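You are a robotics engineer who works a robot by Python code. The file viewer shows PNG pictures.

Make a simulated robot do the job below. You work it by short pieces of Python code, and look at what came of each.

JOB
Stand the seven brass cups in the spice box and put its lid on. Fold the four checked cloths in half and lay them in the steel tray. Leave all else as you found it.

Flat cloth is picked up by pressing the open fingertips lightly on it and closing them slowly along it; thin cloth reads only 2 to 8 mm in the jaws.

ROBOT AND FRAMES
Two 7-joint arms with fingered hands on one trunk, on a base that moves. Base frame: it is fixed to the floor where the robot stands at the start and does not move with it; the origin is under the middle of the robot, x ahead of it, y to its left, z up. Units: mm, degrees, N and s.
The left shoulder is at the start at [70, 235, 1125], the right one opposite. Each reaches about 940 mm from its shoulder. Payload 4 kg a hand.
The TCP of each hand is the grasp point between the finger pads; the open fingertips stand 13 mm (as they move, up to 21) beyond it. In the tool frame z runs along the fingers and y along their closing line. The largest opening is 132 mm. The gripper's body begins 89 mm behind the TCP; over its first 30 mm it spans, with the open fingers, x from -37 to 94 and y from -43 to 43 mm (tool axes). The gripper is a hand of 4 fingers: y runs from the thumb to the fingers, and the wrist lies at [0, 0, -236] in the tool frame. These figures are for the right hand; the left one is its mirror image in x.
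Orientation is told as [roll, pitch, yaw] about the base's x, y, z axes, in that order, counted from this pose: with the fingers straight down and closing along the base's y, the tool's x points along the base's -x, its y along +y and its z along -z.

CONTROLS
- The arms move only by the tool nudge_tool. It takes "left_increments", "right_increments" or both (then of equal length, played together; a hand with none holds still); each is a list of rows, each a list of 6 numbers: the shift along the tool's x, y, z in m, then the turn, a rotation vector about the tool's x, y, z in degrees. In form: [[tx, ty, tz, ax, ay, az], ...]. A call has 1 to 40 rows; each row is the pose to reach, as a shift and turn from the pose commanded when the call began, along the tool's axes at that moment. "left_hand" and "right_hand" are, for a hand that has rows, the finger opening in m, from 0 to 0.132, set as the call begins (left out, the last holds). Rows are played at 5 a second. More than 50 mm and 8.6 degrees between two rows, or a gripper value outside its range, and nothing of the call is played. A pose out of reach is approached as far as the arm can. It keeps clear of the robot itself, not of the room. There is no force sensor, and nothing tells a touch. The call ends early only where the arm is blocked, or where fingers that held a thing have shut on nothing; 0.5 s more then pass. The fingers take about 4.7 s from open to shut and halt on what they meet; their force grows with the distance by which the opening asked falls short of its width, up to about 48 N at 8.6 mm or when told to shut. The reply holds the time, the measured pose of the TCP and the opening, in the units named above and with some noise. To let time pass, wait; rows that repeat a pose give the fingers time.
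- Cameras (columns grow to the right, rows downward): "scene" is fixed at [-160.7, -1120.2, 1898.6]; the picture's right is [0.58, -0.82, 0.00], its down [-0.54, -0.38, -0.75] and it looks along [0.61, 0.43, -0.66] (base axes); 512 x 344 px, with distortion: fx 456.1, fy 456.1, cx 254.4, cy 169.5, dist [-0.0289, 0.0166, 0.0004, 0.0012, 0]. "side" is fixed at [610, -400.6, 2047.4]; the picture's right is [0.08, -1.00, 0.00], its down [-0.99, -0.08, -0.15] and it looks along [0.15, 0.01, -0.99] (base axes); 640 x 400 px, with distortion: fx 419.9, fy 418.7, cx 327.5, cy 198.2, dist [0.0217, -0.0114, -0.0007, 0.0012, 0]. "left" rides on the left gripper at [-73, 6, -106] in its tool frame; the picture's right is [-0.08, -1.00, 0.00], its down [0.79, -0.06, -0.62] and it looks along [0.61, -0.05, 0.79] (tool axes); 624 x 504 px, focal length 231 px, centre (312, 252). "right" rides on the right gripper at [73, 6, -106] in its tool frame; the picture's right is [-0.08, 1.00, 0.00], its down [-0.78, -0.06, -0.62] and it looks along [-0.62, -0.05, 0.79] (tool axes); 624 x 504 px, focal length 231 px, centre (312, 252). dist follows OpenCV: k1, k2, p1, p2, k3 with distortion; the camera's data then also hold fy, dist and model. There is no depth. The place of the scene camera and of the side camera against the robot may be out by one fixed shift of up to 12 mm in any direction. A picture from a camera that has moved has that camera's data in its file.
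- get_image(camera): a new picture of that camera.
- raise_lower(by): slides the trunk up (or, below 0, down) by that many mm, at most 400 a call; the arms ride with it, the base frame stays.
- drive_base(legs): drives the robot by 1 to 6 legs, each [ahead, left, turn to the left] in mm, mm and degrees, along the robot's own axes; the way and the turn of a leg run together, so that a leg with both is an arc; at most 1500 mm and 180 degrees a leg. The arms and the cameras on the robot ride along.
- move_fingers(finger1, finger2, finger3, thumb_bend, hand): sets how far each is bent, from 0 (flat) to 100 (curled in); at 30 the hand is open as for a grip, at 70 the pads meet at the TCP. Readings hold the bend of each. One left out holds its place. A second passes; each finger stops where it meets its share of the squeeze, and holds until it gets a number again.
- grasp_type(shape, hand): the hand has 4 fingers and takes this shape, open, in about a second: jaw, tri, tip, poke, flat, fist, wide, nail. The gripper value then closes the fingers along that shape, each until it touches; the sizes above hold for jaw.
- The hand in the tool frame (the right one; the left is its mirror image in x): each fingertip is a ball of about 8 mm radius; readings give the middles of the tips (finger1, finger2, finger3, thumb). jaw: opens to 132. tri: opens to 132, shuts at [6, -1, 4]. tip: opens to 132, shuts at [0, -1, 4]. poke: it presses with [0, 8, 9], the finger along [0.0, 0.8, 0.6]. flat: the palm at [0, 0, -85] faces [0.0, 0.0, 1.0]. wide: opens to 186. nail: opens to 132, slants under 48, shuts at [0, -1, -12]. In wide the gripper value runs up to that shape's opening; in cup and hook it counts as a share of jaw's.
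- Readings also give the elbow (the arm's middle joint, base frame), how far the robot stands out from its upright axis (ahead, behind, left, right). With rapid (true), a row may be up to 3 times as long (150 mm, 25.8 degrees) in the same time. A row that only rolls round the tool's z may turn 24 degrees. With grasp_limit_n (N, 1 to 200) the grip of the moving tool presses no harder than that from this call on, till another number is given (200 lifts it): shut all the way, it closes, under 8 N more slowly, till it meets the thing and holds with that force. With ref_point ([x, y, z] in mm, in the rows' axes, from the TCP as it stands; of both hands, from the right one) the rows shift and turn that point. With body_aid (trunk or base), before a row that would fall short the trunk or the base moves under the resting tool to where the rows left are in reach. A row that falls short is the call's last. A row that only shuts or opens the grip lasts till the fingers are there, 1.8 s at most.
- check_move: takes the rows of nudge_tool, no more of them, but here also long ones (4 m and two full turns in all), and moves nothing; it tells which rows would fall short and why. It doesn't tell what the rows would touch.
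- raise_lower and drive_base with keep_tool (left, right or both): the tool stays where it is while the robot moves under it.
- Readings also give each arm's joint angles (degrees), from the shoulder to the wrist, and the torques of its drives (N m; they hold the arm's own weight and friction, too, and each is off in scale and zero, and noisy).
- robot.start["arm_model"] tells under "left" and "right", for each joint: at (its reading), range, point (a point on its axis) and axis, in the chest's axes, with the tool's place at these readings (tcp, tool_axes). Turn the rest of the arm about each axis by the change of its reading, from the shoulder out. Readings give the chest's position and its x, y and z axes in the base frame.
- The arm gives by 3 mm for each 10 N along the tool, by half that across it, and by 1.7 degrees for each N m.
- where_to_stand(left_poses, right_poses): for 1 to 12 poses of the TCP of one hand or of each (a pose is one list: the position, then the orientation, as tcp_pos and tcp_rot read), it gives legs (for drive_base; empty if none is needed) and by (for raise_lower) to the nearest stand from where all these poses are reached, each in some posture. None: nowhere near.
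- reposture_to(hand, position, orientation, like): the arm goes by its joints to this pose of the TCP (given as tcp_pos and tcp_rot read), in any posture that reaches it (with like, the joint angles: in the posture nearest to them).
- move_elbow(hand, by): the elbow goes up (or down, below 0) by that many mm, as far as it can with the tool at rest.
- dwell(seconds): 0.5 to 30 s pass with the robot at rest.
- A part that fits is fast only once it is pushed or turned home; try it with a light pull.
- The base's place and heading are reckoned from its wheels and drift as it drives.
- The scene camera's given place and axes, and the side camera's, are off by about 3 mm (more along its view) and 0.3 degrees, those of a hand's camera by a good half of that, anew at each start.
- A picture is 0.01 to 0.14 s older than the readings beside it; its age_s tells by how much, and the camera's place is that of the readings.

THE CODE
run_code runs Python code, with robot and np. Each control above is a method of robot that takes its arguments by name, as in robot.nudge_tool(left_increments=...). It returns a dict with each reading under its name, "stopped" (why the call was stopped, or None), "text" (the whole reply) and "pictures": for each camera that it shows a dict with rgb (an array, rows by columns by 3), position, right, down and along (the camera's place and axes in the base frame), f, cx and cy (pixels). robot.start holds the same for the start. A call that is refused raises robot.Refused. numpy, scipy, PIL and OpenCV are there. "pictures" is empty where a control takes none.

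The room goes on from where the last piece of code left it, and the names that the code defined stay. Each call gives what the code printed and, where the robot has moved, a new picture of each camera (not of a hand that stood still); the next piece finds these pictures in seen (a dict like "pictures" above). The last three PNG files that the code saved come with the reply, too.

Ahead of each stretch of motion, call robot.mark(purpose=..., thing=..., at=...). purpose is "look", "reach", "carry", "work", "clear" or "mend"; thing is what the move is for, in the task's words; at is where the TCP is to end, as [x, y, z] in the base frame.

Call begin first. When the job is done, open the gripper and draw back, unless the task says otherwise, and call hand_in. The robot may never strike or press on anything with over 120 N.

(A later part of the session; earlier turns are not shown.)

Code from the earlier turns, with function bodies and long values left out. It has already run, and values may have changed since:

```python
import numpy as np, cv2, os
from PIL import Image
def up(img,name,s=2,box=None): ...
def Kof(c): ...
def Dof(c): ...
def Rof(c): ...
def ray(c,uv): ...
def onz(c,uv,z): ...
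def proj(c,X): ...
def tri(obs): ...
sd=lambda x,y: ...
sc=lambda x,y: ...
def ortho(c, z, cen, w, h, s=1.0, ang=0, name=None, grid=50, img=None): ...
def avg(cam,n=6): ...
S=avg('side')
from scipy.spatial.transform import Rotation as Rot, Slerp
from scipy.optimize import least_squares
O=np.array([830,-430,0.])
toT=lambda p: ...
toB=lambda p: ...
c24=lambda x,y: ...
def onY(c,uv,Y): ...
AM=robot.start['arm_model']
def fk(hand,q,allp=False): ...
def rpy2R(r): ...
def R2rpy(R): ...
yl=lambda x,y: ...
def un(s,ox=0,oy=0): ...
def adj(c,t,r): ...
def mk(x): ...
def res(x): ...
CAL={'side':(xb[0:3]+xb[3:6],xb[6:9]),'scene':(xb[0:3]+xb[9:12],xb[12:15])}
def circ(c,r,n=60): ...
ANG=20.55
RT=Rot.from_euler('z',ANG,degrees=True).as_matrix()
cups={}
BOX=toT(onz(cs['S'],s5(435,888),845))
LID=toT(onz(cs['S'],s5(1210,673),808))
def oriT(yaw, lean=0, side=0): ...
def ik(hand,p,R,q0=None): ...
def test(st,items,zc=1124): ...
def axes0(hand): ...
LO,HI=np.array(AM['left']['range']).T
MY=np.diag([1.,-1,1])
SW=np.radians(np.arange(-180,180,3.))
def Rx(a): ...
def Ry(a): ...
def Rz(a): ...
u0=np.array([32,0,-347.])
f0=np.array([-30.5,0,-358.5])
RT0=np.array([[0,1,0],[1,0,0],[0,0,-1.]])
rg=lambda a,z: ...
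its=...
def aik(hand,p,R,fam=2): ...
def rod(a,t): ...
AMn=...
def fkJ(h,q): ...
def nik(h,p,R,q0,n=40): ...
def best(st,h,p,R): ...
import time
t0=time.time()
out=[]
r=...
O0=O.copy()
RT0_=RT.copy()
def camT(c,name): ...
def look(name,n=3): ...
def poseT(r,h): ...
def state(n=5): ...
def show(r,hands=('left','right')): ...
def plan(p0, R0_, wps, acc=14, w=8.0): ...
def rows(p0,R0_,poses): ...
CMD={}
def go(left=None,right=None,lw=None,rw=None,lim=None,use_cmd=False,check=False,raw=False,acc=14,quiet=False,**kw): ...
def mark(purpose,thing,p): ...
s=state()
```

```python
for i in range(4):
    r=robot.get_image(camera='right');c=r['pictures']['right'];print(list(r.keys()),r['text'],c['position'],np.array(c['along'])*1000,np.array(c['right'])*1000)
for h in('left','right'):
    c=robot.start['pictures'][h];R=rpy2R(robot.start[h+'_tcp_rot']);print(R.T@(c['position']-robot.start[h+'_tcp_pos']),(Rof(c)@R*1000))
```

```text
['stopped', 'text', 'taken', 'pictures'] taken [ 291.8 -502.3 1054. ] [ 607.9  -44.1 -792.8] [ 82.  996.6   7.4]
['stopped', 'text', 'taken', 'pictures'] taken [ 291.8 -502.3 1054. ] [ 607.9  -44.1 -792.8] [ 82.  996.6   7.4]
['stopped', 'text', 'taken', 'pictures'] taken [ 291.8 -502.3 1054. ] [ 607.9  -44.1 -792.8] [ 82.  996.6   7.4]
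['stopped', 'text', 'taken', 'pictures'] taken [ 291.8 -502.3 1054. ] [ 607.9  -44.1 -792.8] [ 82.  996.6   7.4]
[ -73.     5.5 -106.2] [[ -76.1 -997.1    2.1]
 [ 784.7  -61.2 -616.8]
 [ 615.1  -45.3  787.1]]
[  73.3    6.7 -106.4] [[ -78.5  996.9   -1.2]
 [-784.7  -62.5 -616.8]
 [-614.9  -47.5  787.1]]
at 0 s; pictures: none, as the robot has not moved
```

```python
LAST=dict(robot.start)
def keep(r):
    global LAST
    LAST={**LAST,**{k:v for k,v in r.items() if k!='pictures'}};return r
def state(): return {'r':LAST,'left':poseT(LAST,'left'),'right':poseT(LAST,'right')}
def go(left=None,right=None,lw=None,rw=None,lim=None,use_cmd=False,check=False,raw=False,acc=14,quiet=False,**kw):
    s=state();a={};pl={}
    for h,w in(('left',left),('right',right)):
        if w is None: continue
        p0,R0_=CMD[h] if use_cmd else s[h]
        pl[h]=(p0,R0_,w if raw else plan(p0,R0_,w,acc))
    N=max(len(v[2]) for v in pl.values())
    for h,(p0,R0_,ps) in pl.items():
        ps=list(ps)+[ps[-1]]*(N-len(ps));a[h+'_increments']=np.array(rows(p0,R0_,ps)).round(5).tolist()
    if check: r=robot.check_move(**a);print(N,r['text'][:600]);return r
    if lw is not None: a['left_hand']=lw/1000
    if rw is not None: a['right_hand']=rw/1000
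    if lim: a['grasp_limit_n']=lim
    r=keep(robot.nudge_tool(**a,**kw))
    for h in pl: CMD[h]=pl[h][2][-1]
    if not quiet: print('rows',N);show(LAST,list(pl));LAST['stopped'] and print(r['text'][:400])
    return r
mark('reach','brass cup',[*cups['C'][:2],950])
r=keep(robot.raise_lower(by=236,keep_tool='both'));show(LAST);print(r['text'])
```

```text
t 4.0 stopped None chest [4.4, -2.7, 1360.4]
left [-104.4  495.6  955.4] [ -0.4   0.2 -20.8] w 132.0 q [ 102.    0. -128.   79.  -54.   18. -100.] el [-165.  746. 1412.]
right [-462.8   90.1  945.7] [  0.3   0.5 -20.9] w 132.0 q [-29. 106.  -4. 111. -54.   2.  26.] el [-691.  111. 1429.]
time_s: 4.0
left_tcp_pos: [558.3, -2.6, 955.4]
left_tcp_rot: [-0.4, 0.2, -0.3]
left_gripper_width: 132.0
left_shape: jaw
left_bend: [30.0, 30.0, 30.0, 30.0]
left_fingertips: [[-23.5, 73.9, 4.9], [0.1, 73.9, 5.1], [23.9, 74.5, 4.0], [-0.3, -76.3, 3.4]]
left_joint angles: [101.6, 0.0, -127.6, 78.8, -54.3, 18.3, -99.5]
left_joint torques: [20.06, 0.73, 6.48, -1.31, -0.4, -0.06, 0.08]
left_elbow: [413.9, 211.0, 1411.9]
right_tcp_pos: [365.0, -508.1, 945.7]
right_tcp_rot: [0.3, 0.5, -0.3]
right_gripper_width: 132.0
right_shape: jaw
right_bend: [30.0, 30.0, 30.0, 30.0]
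right_fingertips: [[23.2, 74.6, 5.6], [0.3, 73.8, 5.0], [-23.4, 74.0, 5.1], [-0.1, -75.7, 4.5]]
right_joint angles: [-29.1, 106.4, -4.1, 111.4, -53.6, 2.1, 26.0]
right_joint torques: [8.18, 11.99, 5.38, -0.57, 0.01, 0.08, -0.04]
right_elbow: [143.9, -568.9, 1429.0]
trunk travel left (down, up): [-840.0, 100.0]
robot x, y, heading: [-1.8, -1.1, 0.1]
stands out: [660.0, 290.0, 300.0, 650.0]
chest position: [4.4, -2.7, 1360.4]
chest axes: [[1.0, 0.0, -0.0033], [0.0, 1.0, 0.002], [0.0033, -0.002, 1.0]]
at 4 s; pictures: scene, side
```

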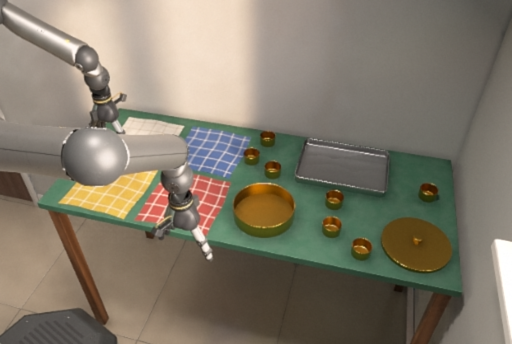

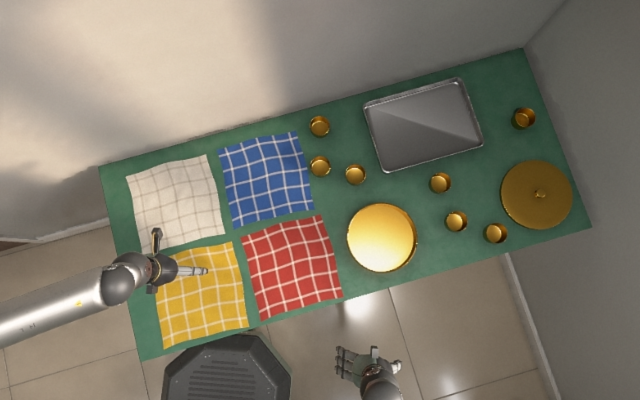

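```python
ST=(-515,-10,-10,1360)
pE=np.array([*cups['E'][:2],945.]);Rh=Rz(np.radians(-10))
pr=Rh.T@(pE-[ST[0],ST[1],0]);Rr=Rh.T@oriT(0,0)
m,q,el=best(ST,'right',pE,oriT(0));print(pr,R2rpy(Rr),m,q,el)
q0=np.array(LAST['right_joint angles'])
for t in np.linspace(0,1,7): print(fk('right',q0+(q-q0)*t)[0]+[0,0,1360])
robot.mark(purpose='reach',thing='brass cup',at=pr.round().tolist())
r=keep(robot.reposture_to(hand='right',position=pr.round(1).tolist(),orientation=R2rpy(Rr).round(1).tolist(),like=q.tolist()));show(LAST);print(LAST['stands out'],LAST['robot x, y, heading'])
```

```text
[ 367. -206.  945.] [ 0.  0. 10.] 15.2 [  98.   44. -123.  129.  -64.  -12.   70.] [-266. -518. 1383.]
[ 359.1 -505.2  949.8]
[ 328.  -465.3  919.6]
[ 326.4 -373.4  893.5]
[ 336.9 -266.9  891.5]
[ 341.4 -185.9  906.8]
[ 344.2 -160.3  923.5]
[ 366.3 -201.7  945. ]
t 10.0 stopped None chest [5.2, -1.4, 1360.7]
left [-104.4  495.6  956.1] [ -0.4   0.1 -20.9] w 132.0 q [ 102.   -0. -128.   79.  -54.   18.  -99.] el [-165.  745. 1413.]
right [-355.1  372.6  945.3] [  0.    0.2 -10.8] w 132.0 q [  98.   44. -123.  130.  -65.  -12.   72.] el [-470.  148. 1382.]
[660.0, 290.0, 300.0, 540.0] [-1.8, -1.1, 0.1]
at 10 s; pictures: scene, right, side
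```

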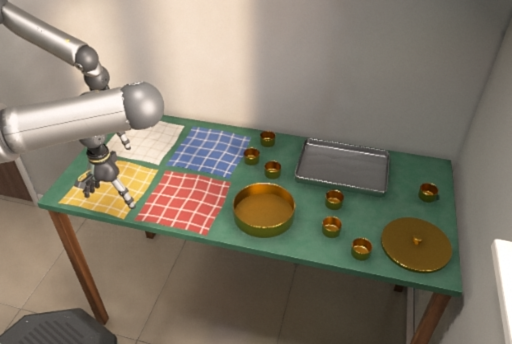

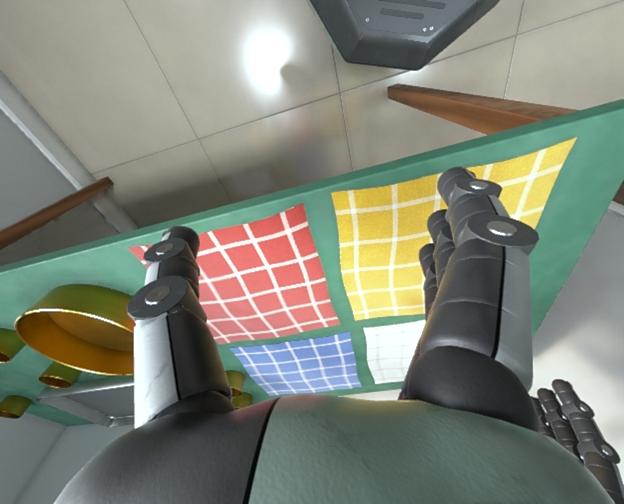

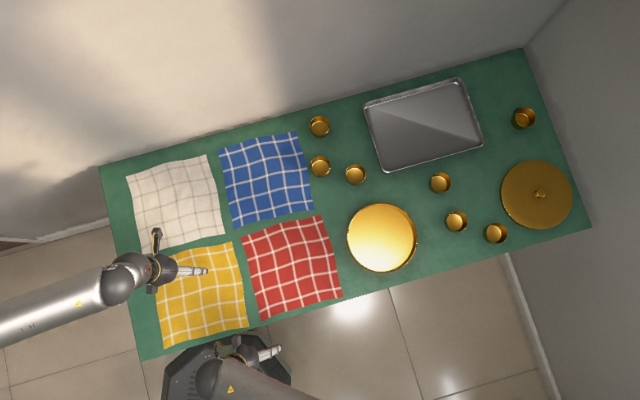

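```python
tgt=toB([ST[0],ST[1],0])[:2];x,y,hd=LAST['robot x, y, heading'];th=np.radians(ANG-10-hd)
d1=np.array([[np.sin(th),-(1-np.cos(th))],[1-np.cos(th),np.sin(th)]])@[0,-150]/th
d2=Rz(np.radians(ANG-10))[:2,:2].T@(tgt-[x,y]-d1)
legs=[[0,-150,round(ANG-10-hd,1)],[round(d2[0]),round(d2[1]),0]];print(legs)
mark('reach','brass cup',[*cups['C'][:2],950])
r=keep(robot.drive_base(legs=legs));show(LAST);print(LAST['stands out'],LAST['robot x, y, heading'],toT([*LAST['robot x, y, heading'][:2],0]),r['text'][:200])
```

```text
[[0, -150, 10.5], [248, -524, 0]]
t 14.9 stopped None chest [353.0, -628.8, 1360.5]
left [  27.7 -118.2  955.9] [ -0.3   0.2 -10.6] w 132.0 q [ 102.   -0. -128.   79.  -54.   18.  -99.] el [ -77.  117. 1413.]
right [-197.2 -284.1  945.1] [ 0.   0.2 -0.4] w 132.0 q [  98.   44. -123.  130.  -65.  -12.   72.] el [-270. -526. 1382.]
[660.0, 290.0, 300.0, 540.0] [347.1, -629.0, 10.2] [-522.   -16.8    0. ] time_s: 14.9
left_tcp_pos: [897.4, -531.0, 955.9]
left_tcp_rot: [-0.3, 0.2, 10.0]
left_gripper_width: 132.0
left_shape: jaw
left_bend: [30.0, 30.0, 30.0, 30.0]
left_fingertips: [[-23.5, 73.9, 4.9], [0
at 15 s; pictures: scene, right, left, side
```

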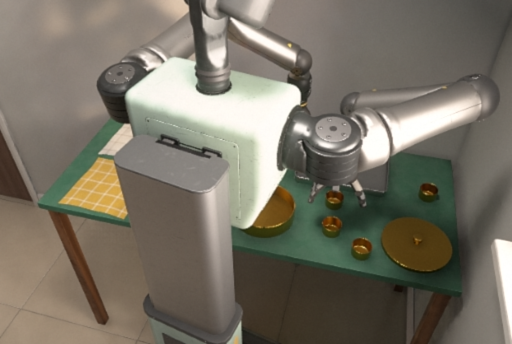

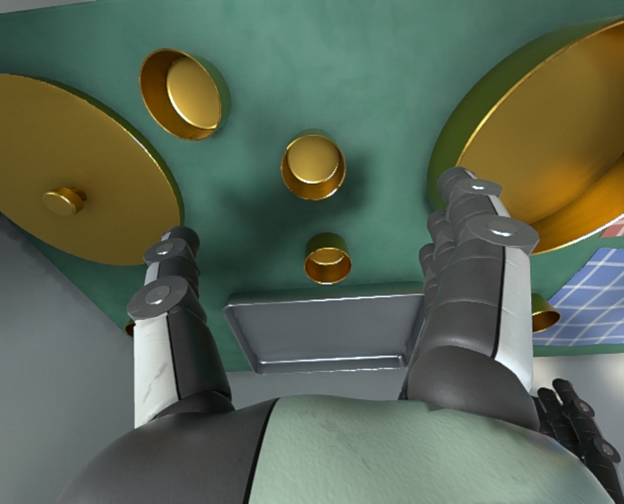

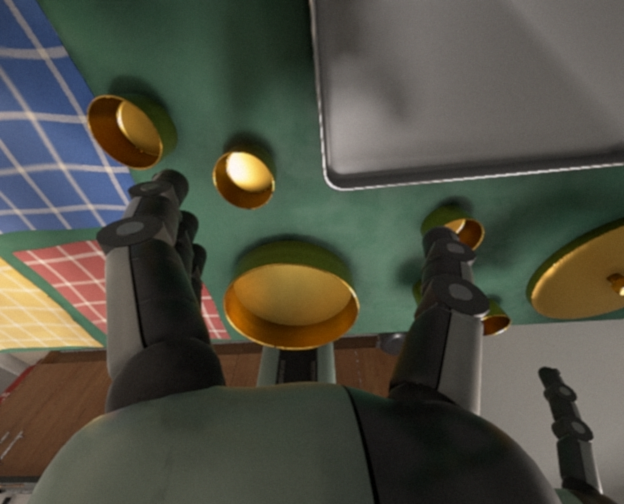

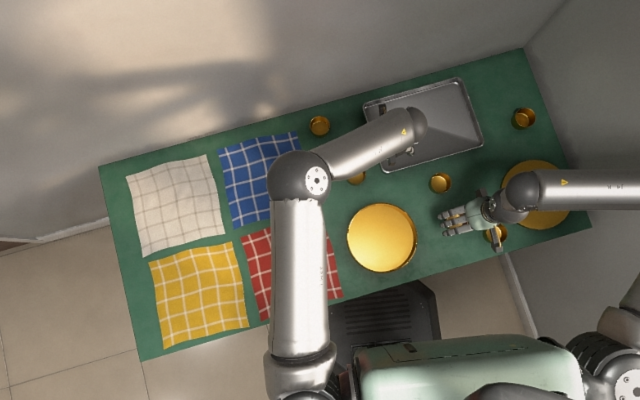

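```python
from scipy.ndimage import map_coordinates,gaussian_filter
def feat(c):
    a=c['rgb'].astype(float);return gaussian_filter((a[...,0]-a[...,1])/(a[...,0]+a[...,1]+30),.6)
def edgepts(c,cen,r,rng=6,n=72,F=None,thr=.03):
    F=feat(c) if F is None else F
    p=proj(c,circ(cen,r,n));t=np.roll(p,-1,0)-np.roll(p,1,0);nn=np.c_[t[:,1],-t[:,0]];nn/=np.linalg.norm(nn,axis=1)[:,None]
    if ((p-p.mean(0))*nn).sum()<0: nn=-nn
    s=np.arange(-rng,rng+.01,.25);out=[];H,W=F.shape
    for a,b in zip(p,nn):
        q=a+s[:,None]*b
        if q.min()<1 or q[:,0].max()>W-2 or q[:,1].max()>H-2: continue
        v=map_coordinates(F,[q[:,1],q[:,0]],order=1);g=v[:-6]-v[6:];i=np.argmax(g)
        if g[i]>thr and 0<i<len(g)-1: out.append(q[i+3])
    return np.array(out)
def onzs(c,uv,z):
    p=cv2.undistortPoints(np.array(uv,float).reshape(-1,1,2),Kof(c),Dof(c)).reshape(-1,2);d=np.c_[p,np.ones(len(p))]@Rof(c)
    return c['position']+d*((z-c['position'][2])/d[:,2])[:,None]
def fitrim(c,cen,r,free='r',rngs=(10,5,3),F=None,mask=None):
    cen=np.array(cen,float)
    for rng in rngs:
        E=edgepts(c,cen,r,rng,F=F)
        if mask is not None: E=E[mask(E)]
        def f(x):
            z=x[2] if free=='z' else cen[2];rr=x[2] if free=='r' else r
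            return np.linalg.norm(onzs(c,E,z)[:,:2]-x[:2],axis=1)-rr
        s=least_squares(f,[cen[0],cen[1],cen[2] if free=='z' else r],loss='cauchy',f_scale=.7);cen[:2]=s.x[:2]
        if free=='z': cen[2]=s.x[2]
        if free=='r': r=s.x[2]
    return cen,r,E,float(np.median(np.abs(s.fun)))
def draw(c,curves,name,s=2,box=None,pts=()):
    im=Image.fromarray(c['rgb']);ox,oy=(box[0],box[1]) if box else(0,0)
    if box: im=im.crop(box)
    a=np.array(im.resize((int(im.width*s),int(im.height*s)),Image.LANCZOS))
    T=lambda p:np.round(((np.array(p)-[ox,oy])+.5)*s-.5).astype(int)
    for X in curves:
        for q in T(proj(c,X)): cv2.circle(a,tuple(int(v) for v in np.clip(q,-9999,9999)),1,(255,0,255),-1)
    for E in pts:
        for q in T(E): cv2.circle(a,tuple(int(v) for v in q),1,(0,255,255),-1)
    Image.fromarray(a).save(name)
Lc=look('left');Rc=look('right');ST_=camT(S,'side')
for nm,c,lst in(('R',Rc,{'D':(328,266),'E':(313,167),'F':(180,94)}),('L',Lc,{'B':(126,131),'C':(244,180)})):
    cv=[];pp=[]
    for n,uv in lst.items():
        cen,r_,E,e=fitrim(c,onz(c,uv,836),29);print(nm,n,cen,round(r_,1),round(e,2),cen-cups[n]);cv.append(circ(cen,r_));pp.append(E)
    cen,r_,E,e=fitrim(c,onz(c,(292,309),845) if nm=='L' else BOX+[0,-5,0],99);print(nm,'box',cen,round(r_,1),round(e,2),cen-BOX);cv.append(circ(cen,r_));pp.append(E)
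    draw(c,cv,nm+'.png',2.5,(0,0,624,400),pp)
for n in cups: print(n,fitrim(ST_,cups[n],29,rngs=(3,2))[:2])
print(fitrim(ST_,BOX,99,rngs=(3,2))[:2],fitrim(ST_,LID,102,rngs=(3,2))[:2])
```

```text
R D [ -79.9 -274.3  836. ] 29.4 0.44 [-11.2  -5.7   0. ]
R E [-198.1 -281.8  836. ] 30.5 0.26 [-8.8 -5.2  0. ]
R F [-262.2 -380.   836. ] 30.4 0.23 [-8.1 -5.1  0. ]
R box [-182.4  -59.8  845. ] 98.6 0.25 [-7.4 -5.5  0. ]
L B [ 73.9  42.  836. ] 29.7 0.43 [ -2.9 -13.2   0. ]
L C [ 21.4 -49.1 836. ] 30.2 0.34 [ -3.1 -11.7   0. ]
L box [-179.4  -65.8  845. ] 100.0 0.77 [ -4.4 -11.5   0. ]
A (array([195.9,  23.2, 836. ]), np.float64(30.895589930591907))
B (array([ 78. ,  56.2, 836. ]), np.float64(30.596087460337674))
C (array([ 25.4, -36.2, 836. ]), np.float64(30.39286360060498))
D (array([ -68.3, -268.1,  836. ]), np.float64(30.343167686249558))
E (array([-189.3, -275.5,  836. ]), np.float64(30.069894864351312))
F (array([-253.3, -373.2,  836. ]), np.float64(29.95221560755393))
G (array([  48.7, -571.3,  836. ]), np.float64(30.455257811027764))
(array([-173.8,  -52.8,  845. ]), np.float64(101.85383603715036)) (array([-179.6, -537.2,  808. ]), np.float64(106.08863879274334))
at 15 s; pictures: R.png, L.png
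```

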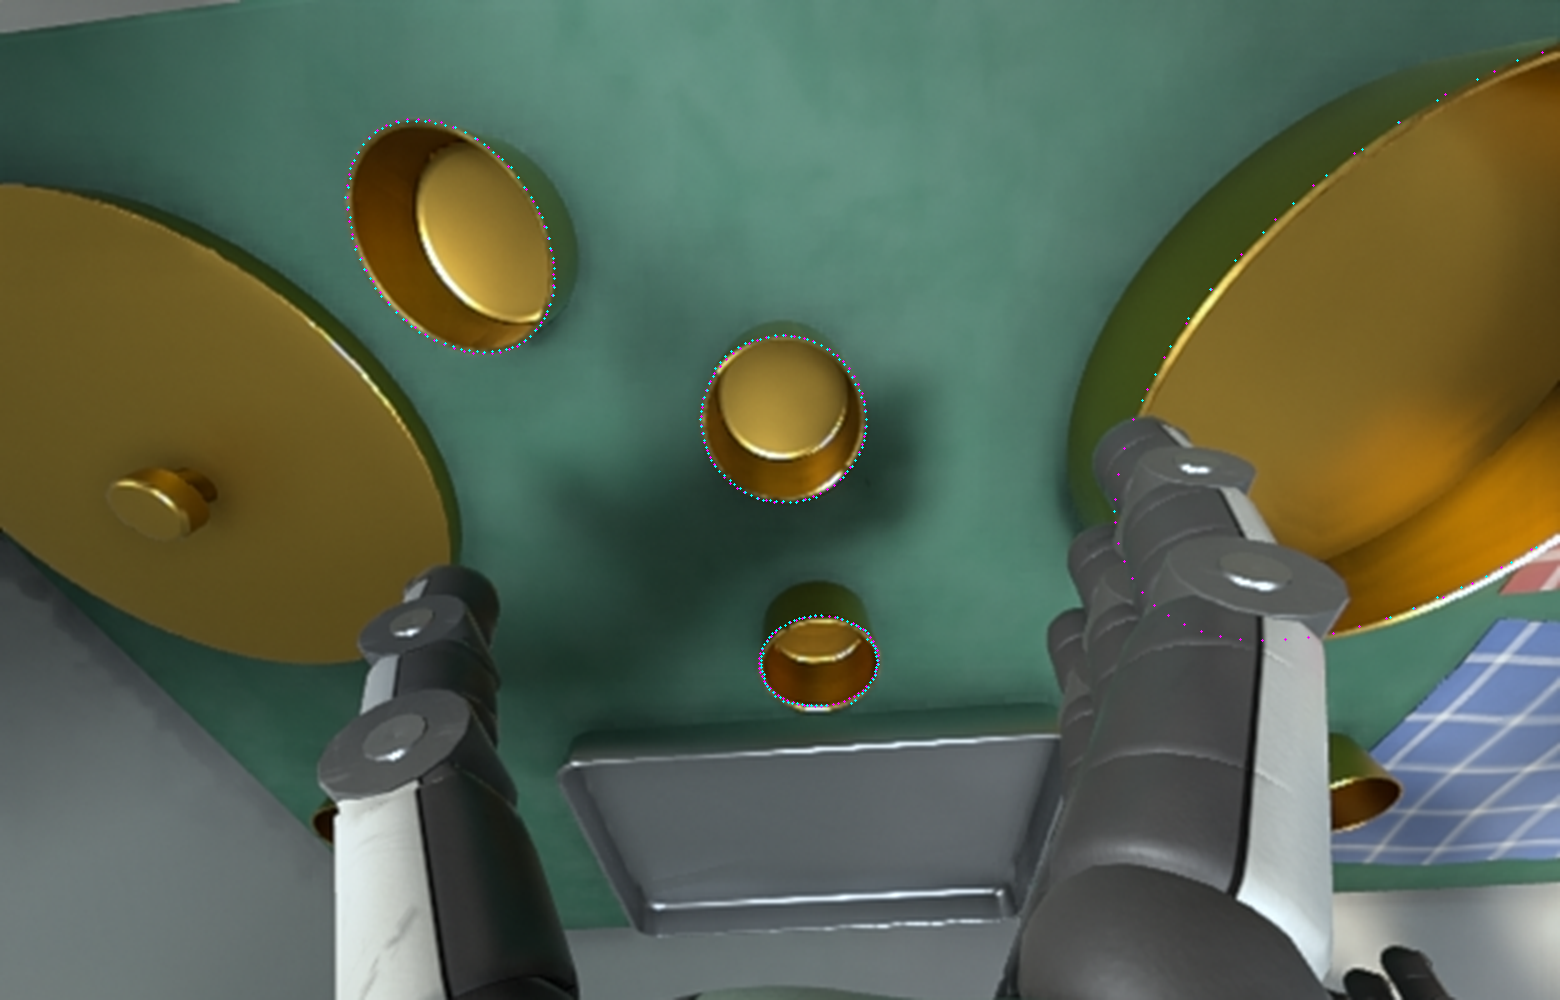

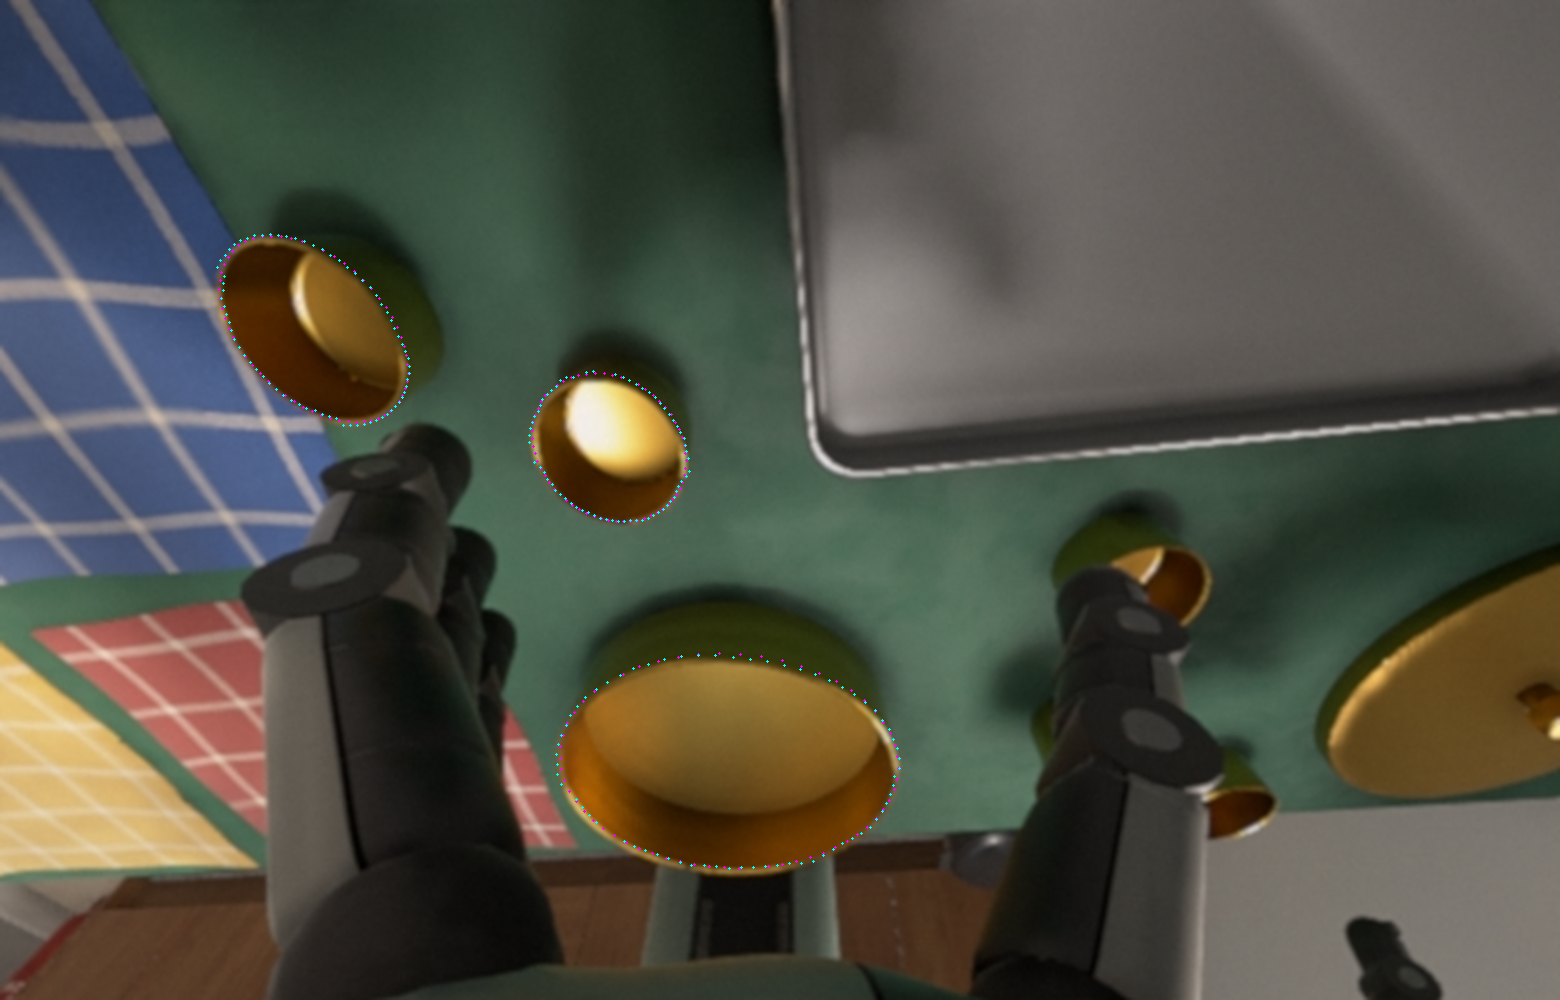

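```python
OFF={'left':np.array([-3.5,-12.5,0]),'right':np.array([-8.5,-5.3,0])}
for n in cups: cups[n]=fitrim(ST_,cups[n],30,rngs=(2,))[0]
BOX=np.array([-173.8,-52.8,845]);LID=np.array([-179.6,-537.2,808])
pC=np.array([21.4,-49.1,836])
mark('reach','brass cup',[*pC[:2],840])
r=keep(robot.grasp_type(shape='tip',hand='left'));print(LAST['left_fingertips'],LAST['left_bend'])
r=go(left=[([*pC[:2],885],oriT(-30),35)],lw=86);print(LAST['left_fingertips'],LAST['left_bend'])
Lc=look('left');cen,r_,E,e=fitrim(Lc,pC,30);print(cen,r_,e);draw(Lc,[circ(cen,r_)],'L.png',2,None,[E])
```

```text
[[-23.0, 101.4, -11.0], [0.1, 73.9, 5.1], [23.6, 100.8, -11.3], [-0.8, -76.5, 2.9]] [2.0, 30.0, 2.0, 25.0]
rows 6
t 18.1 stopped None chest [352.8, -627.8, 1360.7]
left [ 20.6 -48.  885.4] [  0.3  -0.1 -30.1] w 84.8 q [  94.    9. -128.   84.  -53.    7. -124.] el [ -63.  171. 1366.]
[[-22.6, 102.0, -12.1], [-0.6, 50.5, 4.7], [23.6, 103.0, -12.5], [-0.3, -51.8, 3.1]] [1.0, 44.0, 1.0, 44.0]
[ 21.5 -48.3 836. ] 30.190420879392544 0.24926784595218798
at 18 s; pictures: scene, left, side, L.png
```

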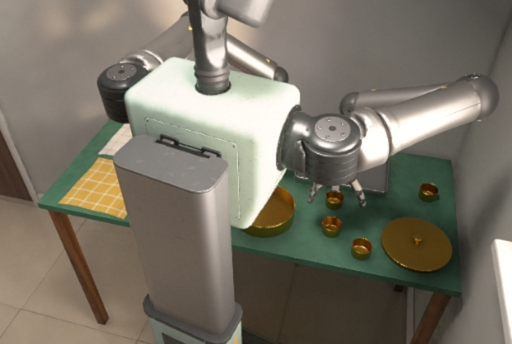

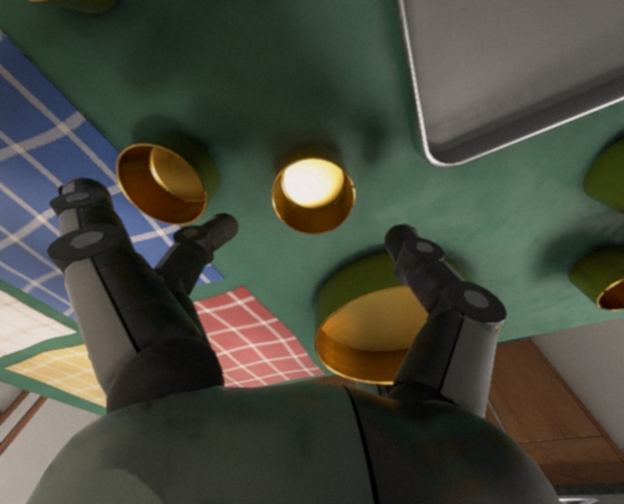

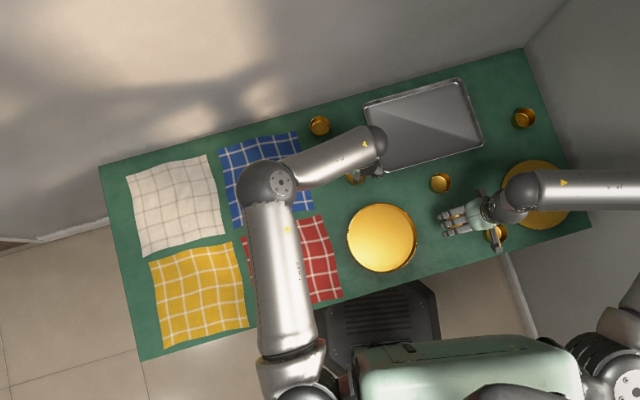

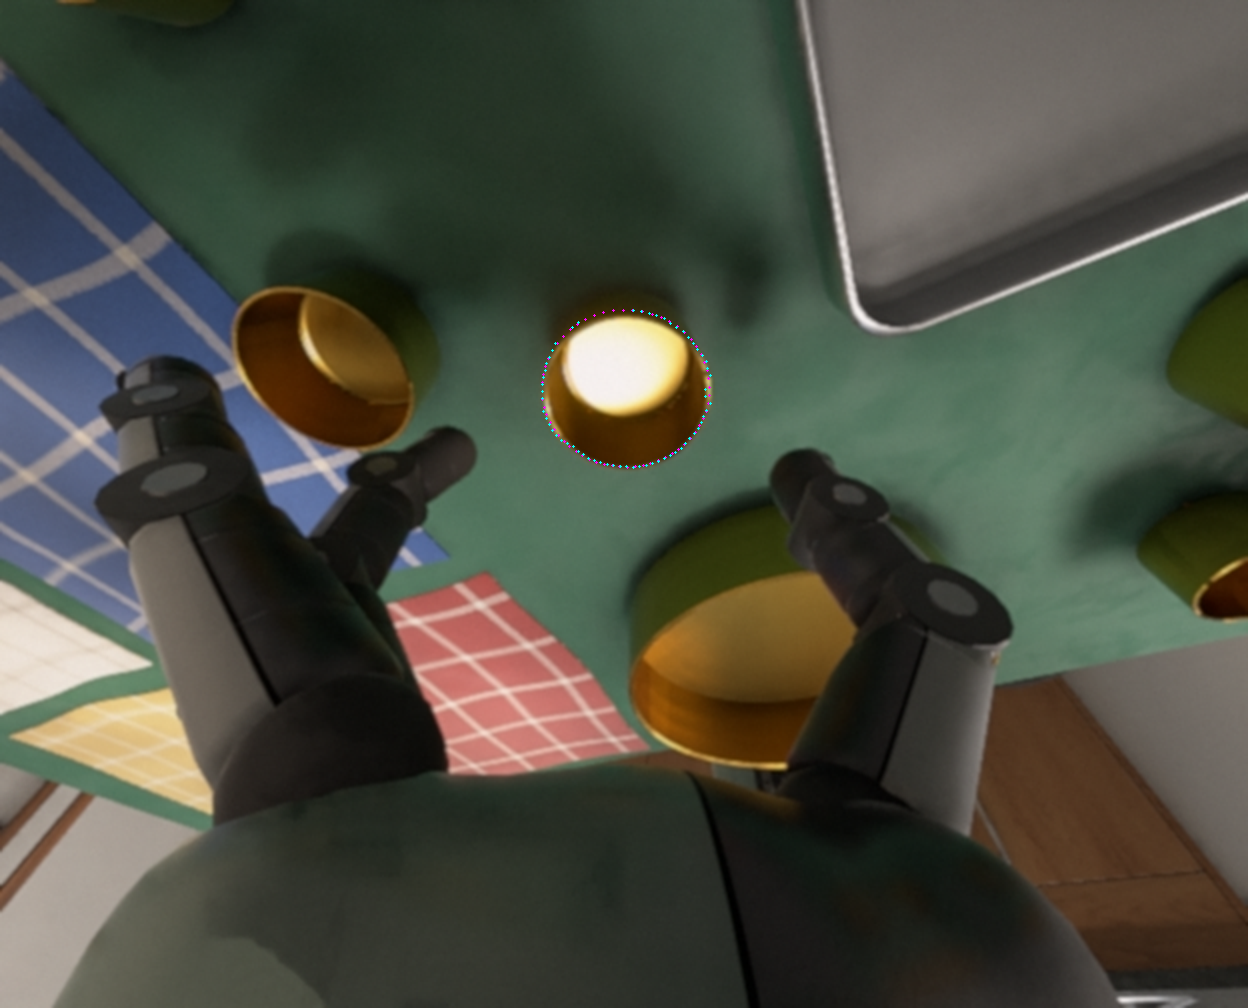

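```python
def toolpt(c,h,uv,x):
    p,R=state()[h];o,d=ray(c,uv);o=R.T@(o-p);d=R.T@d;return o+d*(x-o[0])/d[0]
u2=un(2)
for n,uv,x in[('th tip',(801,478),0),('th dist',(850,494),-9),('th mid',(952,596),-10),('f tip',(448,455),0),('f dist',(378,466),-9)]: print(n,toolpt(Lc,'left',u2(*uv),x))
r=go(left=[([*cen[:2],834],oriT(-30),22)],lw=74);print(LAST['left_fingertips'])
Lc=look('left');cen,r_,E,e=fitrim(Lc,cen,30.1,'z');print(cen,r_,e)
p,R=state()['left'];draw(Lc,[circ(cen,r_),p+np.array(LAST['left_fingertips'])@R.T],'L.png',4,(150,130,480,360),[E])
```

```text
th tip [  0.  -51.8   5. ]
th dist [ -9.  -55.5 -14.4]
th mid [-10.  -62.  -47.6]
f tip [ 0.  50.2  5.1]
f dist [ -9.   59.1 -15.2]
rows 4
t 19.4 stopped None chest [352.6, -628.1, 1360.8]
left [ 20.9 -49.  834.6] [ -0.5   0.1 -30.1] w 72.6 q [  86.    8. -128.   76.  -52.    5. -128.] el [ -66.  166. 1320.]
[[-22.6, 102.0, -12.1], [0.6, 44.2, 5.2], [23.4, 102.1, -11.9], [0.3, -46.6, 3.0]]
[ 20.9 -48.3 835.2] 30.1 0.22751907330015086
at 19 s; pictures: scene, left, side, L.png
```

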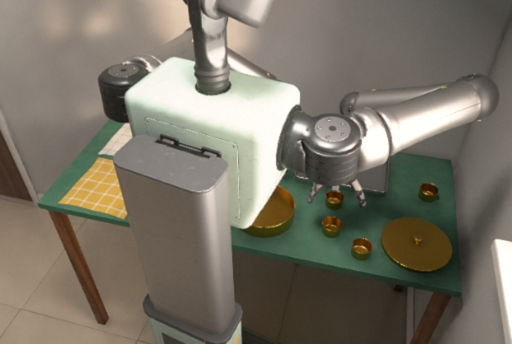

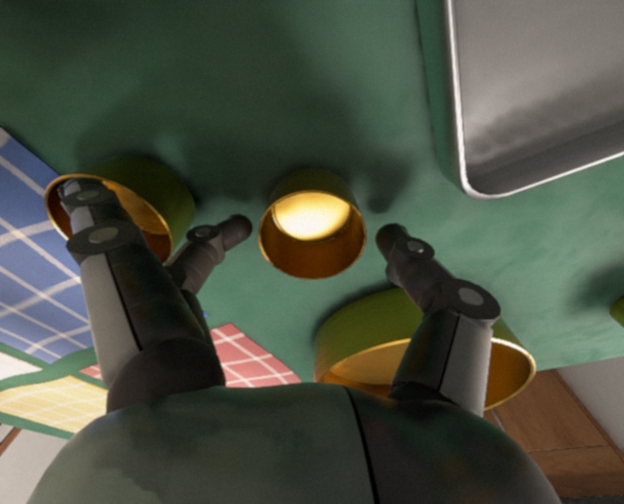

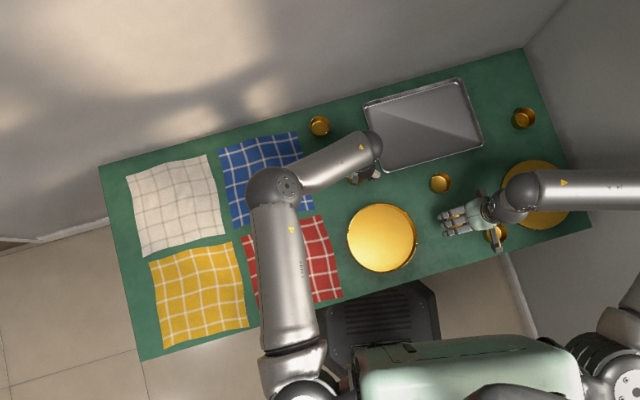

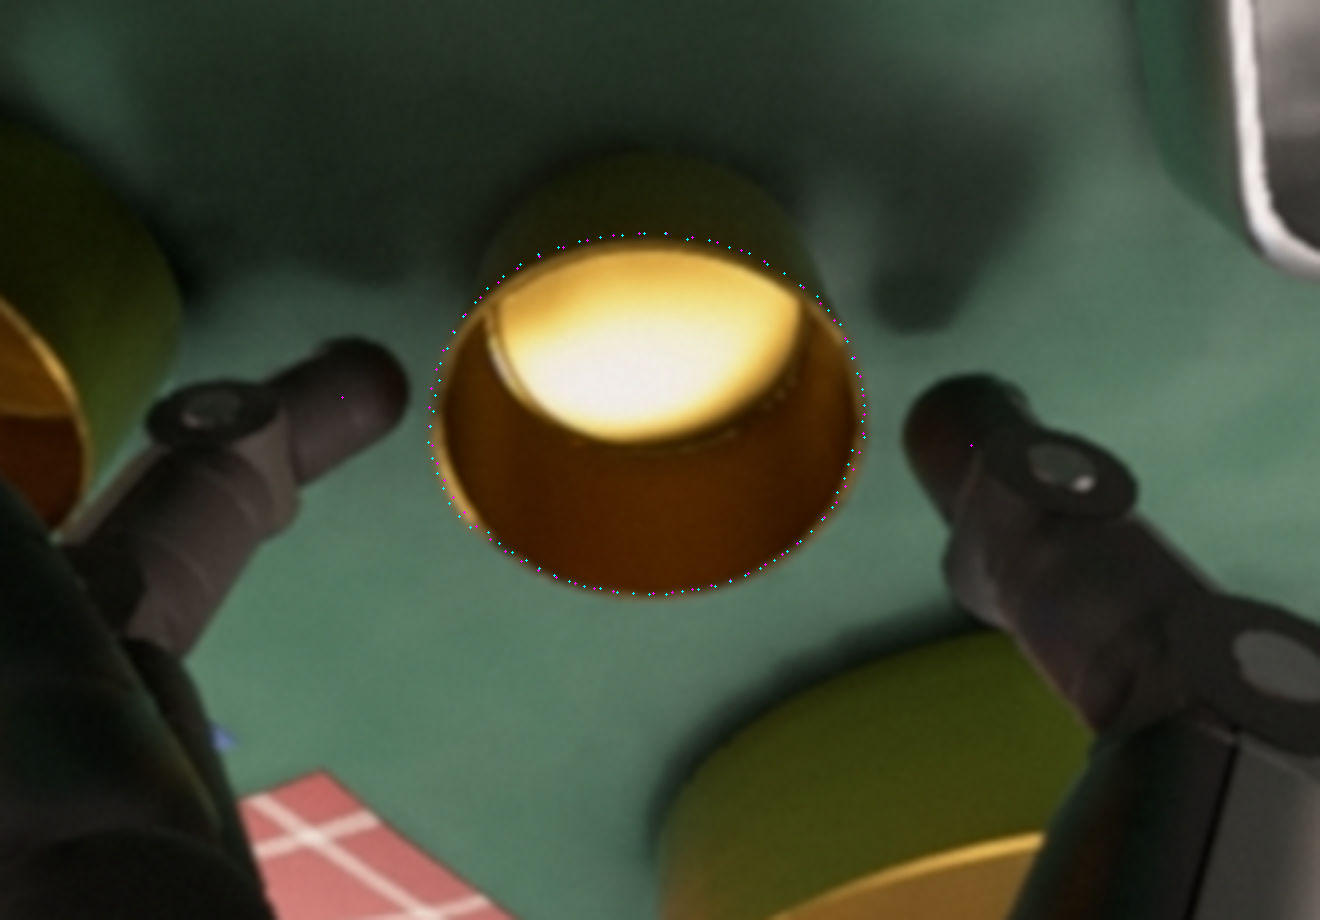

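```python
r=go(left=[([*cen[:2],832.5],oriT(-30),10)],lw=0,lim=10);print(LAST['left_fingertips'],LAST['left_bend']);print(r['text'][:150])
Lc=look('left');cen,r_,E,e=fitrim(Lc,cen,30.1,'z');print(cen,r_,e)
p,R=state()['left'];print('in tool',R.T@(cen-p));draw(Lc,[circ(cen,r_),p+np.array(LAST['left_fingertips'])@R.T],'L.png',4,(150,130,480,360),[E])
```

```text
rows 1
t 20.0 stopped None chest [352.7, -628.2, 1360.8]
left [ 21.4 -47.8 832.5] [  0.4   0.1 -30. ] w 64.0 q [  86.    7. -128.   76.  -52.    5. -128.] el [ -66.  162. 1319.]
[[-22.6, 102.0, -12.1], [-0.1, 39.7, 5.1], [23.5, 103.0, -10.3], [-0.2, -42.0, 2.7]] [1.0, 51.0, 1.0, 50.0]
time_s: 20.0
left_tcp_pos: [866.8, -467.3, 832.5]
left_tcp_rot: [0.4, 0.1, -9.5]
left_gripper_width: 64.0
left_shape: tip
left_bend: [1.0, 51.0, 1.0, 
[ 21.2 -48.  835.5] 30.1 0.26708165575714204
in tool [ 0.1 -0.3 -3. ]
at 20 s; pictures: scene, left, side, L.png
```

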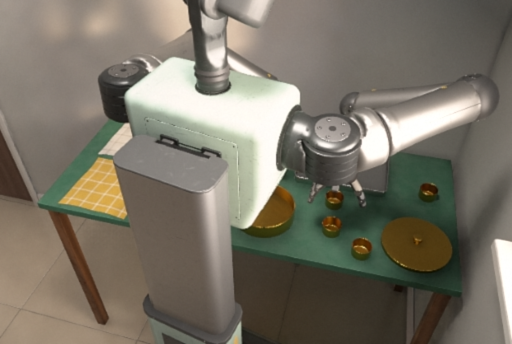

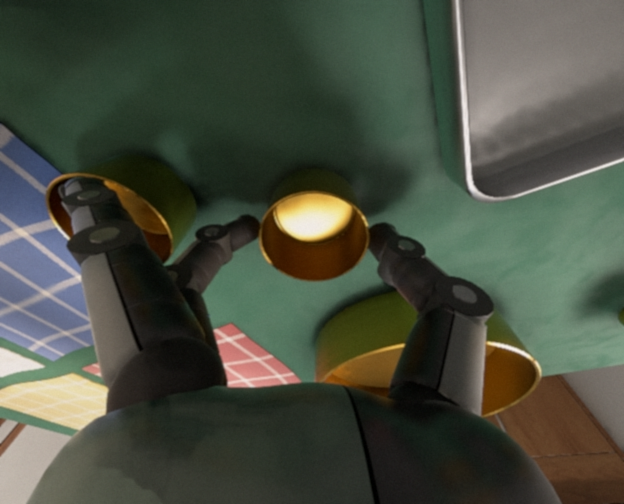

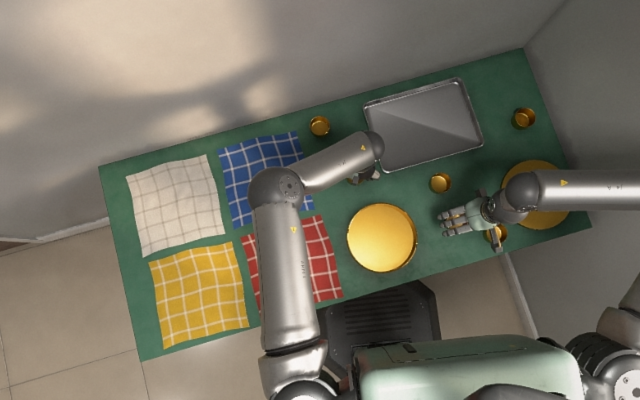

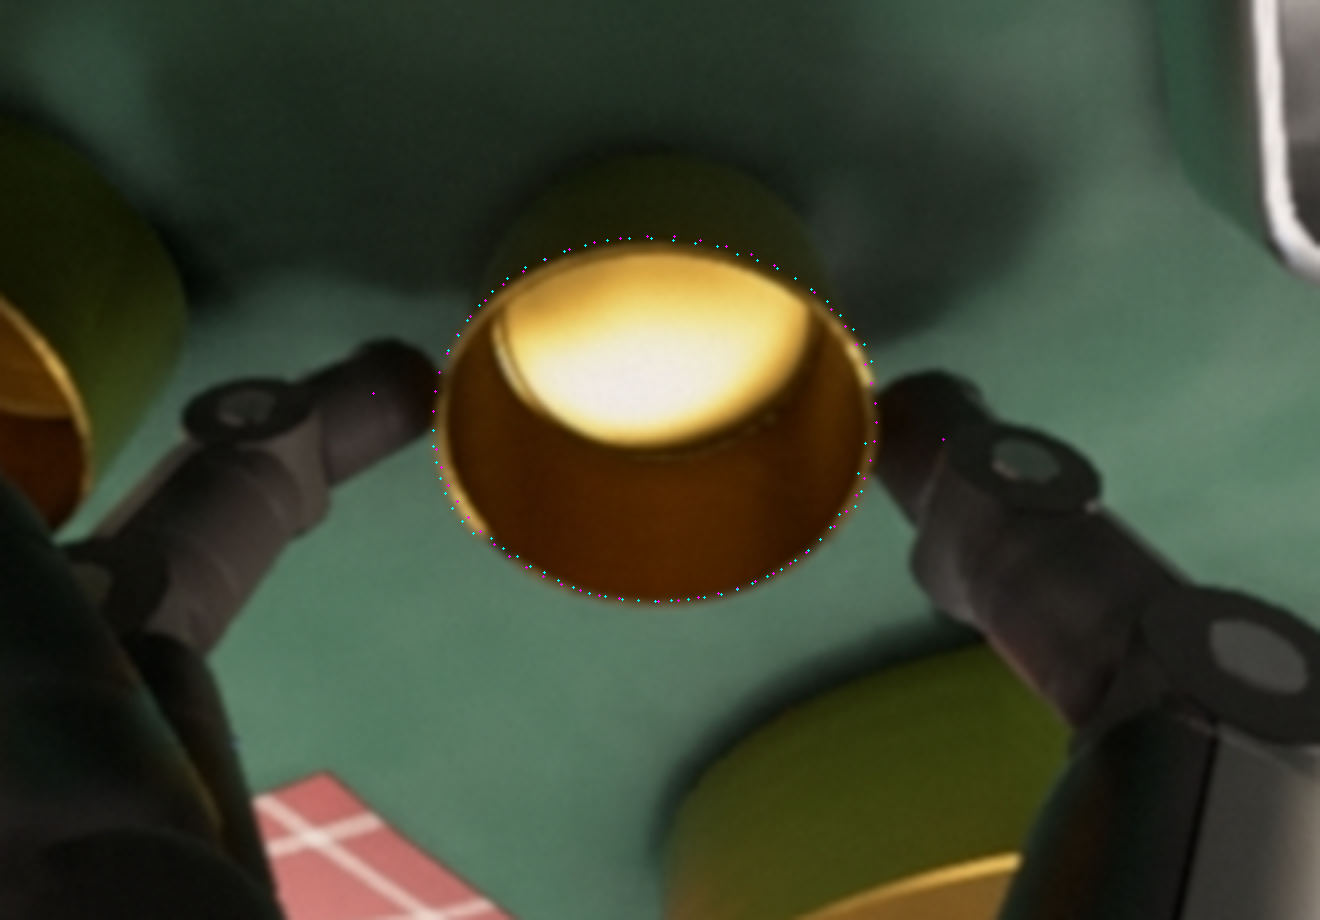

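```python
bL=BOX+OFF['left'];p,R=state()['left']
mark('carry','brass cup',[*bL[:2],835])
r=go(left=[([*p[:2],897],None,25,30),([*bL[:2],897],oriT(-10),40,30),([*bL[:2],855],None,20)]);print(LAST['left_fingertips'])
Lc=look('left');p,R=state()['left'];cen,r_,E,e=fitrim(Lc,p+R@[0,0,-3],30.1,'z',rngs=(4,3));print(cen,e,'in tool',R.T@(cen-p))
b,rb,Eb,e=fitrim(Lc,bL,101,'r',rngs=(8,4));print(b,rb,e)
draw(Lc,[circ(cen,r_),circ(b,rb,120)],'L.png',2.5,(0,0,624,400),[E,Eb])
Rc=look('right');up(Rc['rgb'],'R.png',3,(324,0,624,350))
```

```text
rows 12
t 23.1 stopped None chest [352.1, -628.4, 1360.5]
left [-177.3  -65.6  854.8] [ -0.2   0.  -10. ] w 53.5 q [  83.    8. -121.  109.  -62.  -17.  -80.] el [ -69.  160. 1303.]
[[-23.3, 83.9, 2.2], [0.6, 32.2, 4.9], [22.6, 81.4, 2.0], [-0.3, -37.5, 2.9]]
[-182.9  -66.9  851.7] 0.22730140076601657 in tool [ 5.3 -2.2  3.1]
[-179.4  -65.8  845. ] 101.73669228286978 0.3924218440539846
at 23 s; pictures: scene, left, side, L.png, R.png
```

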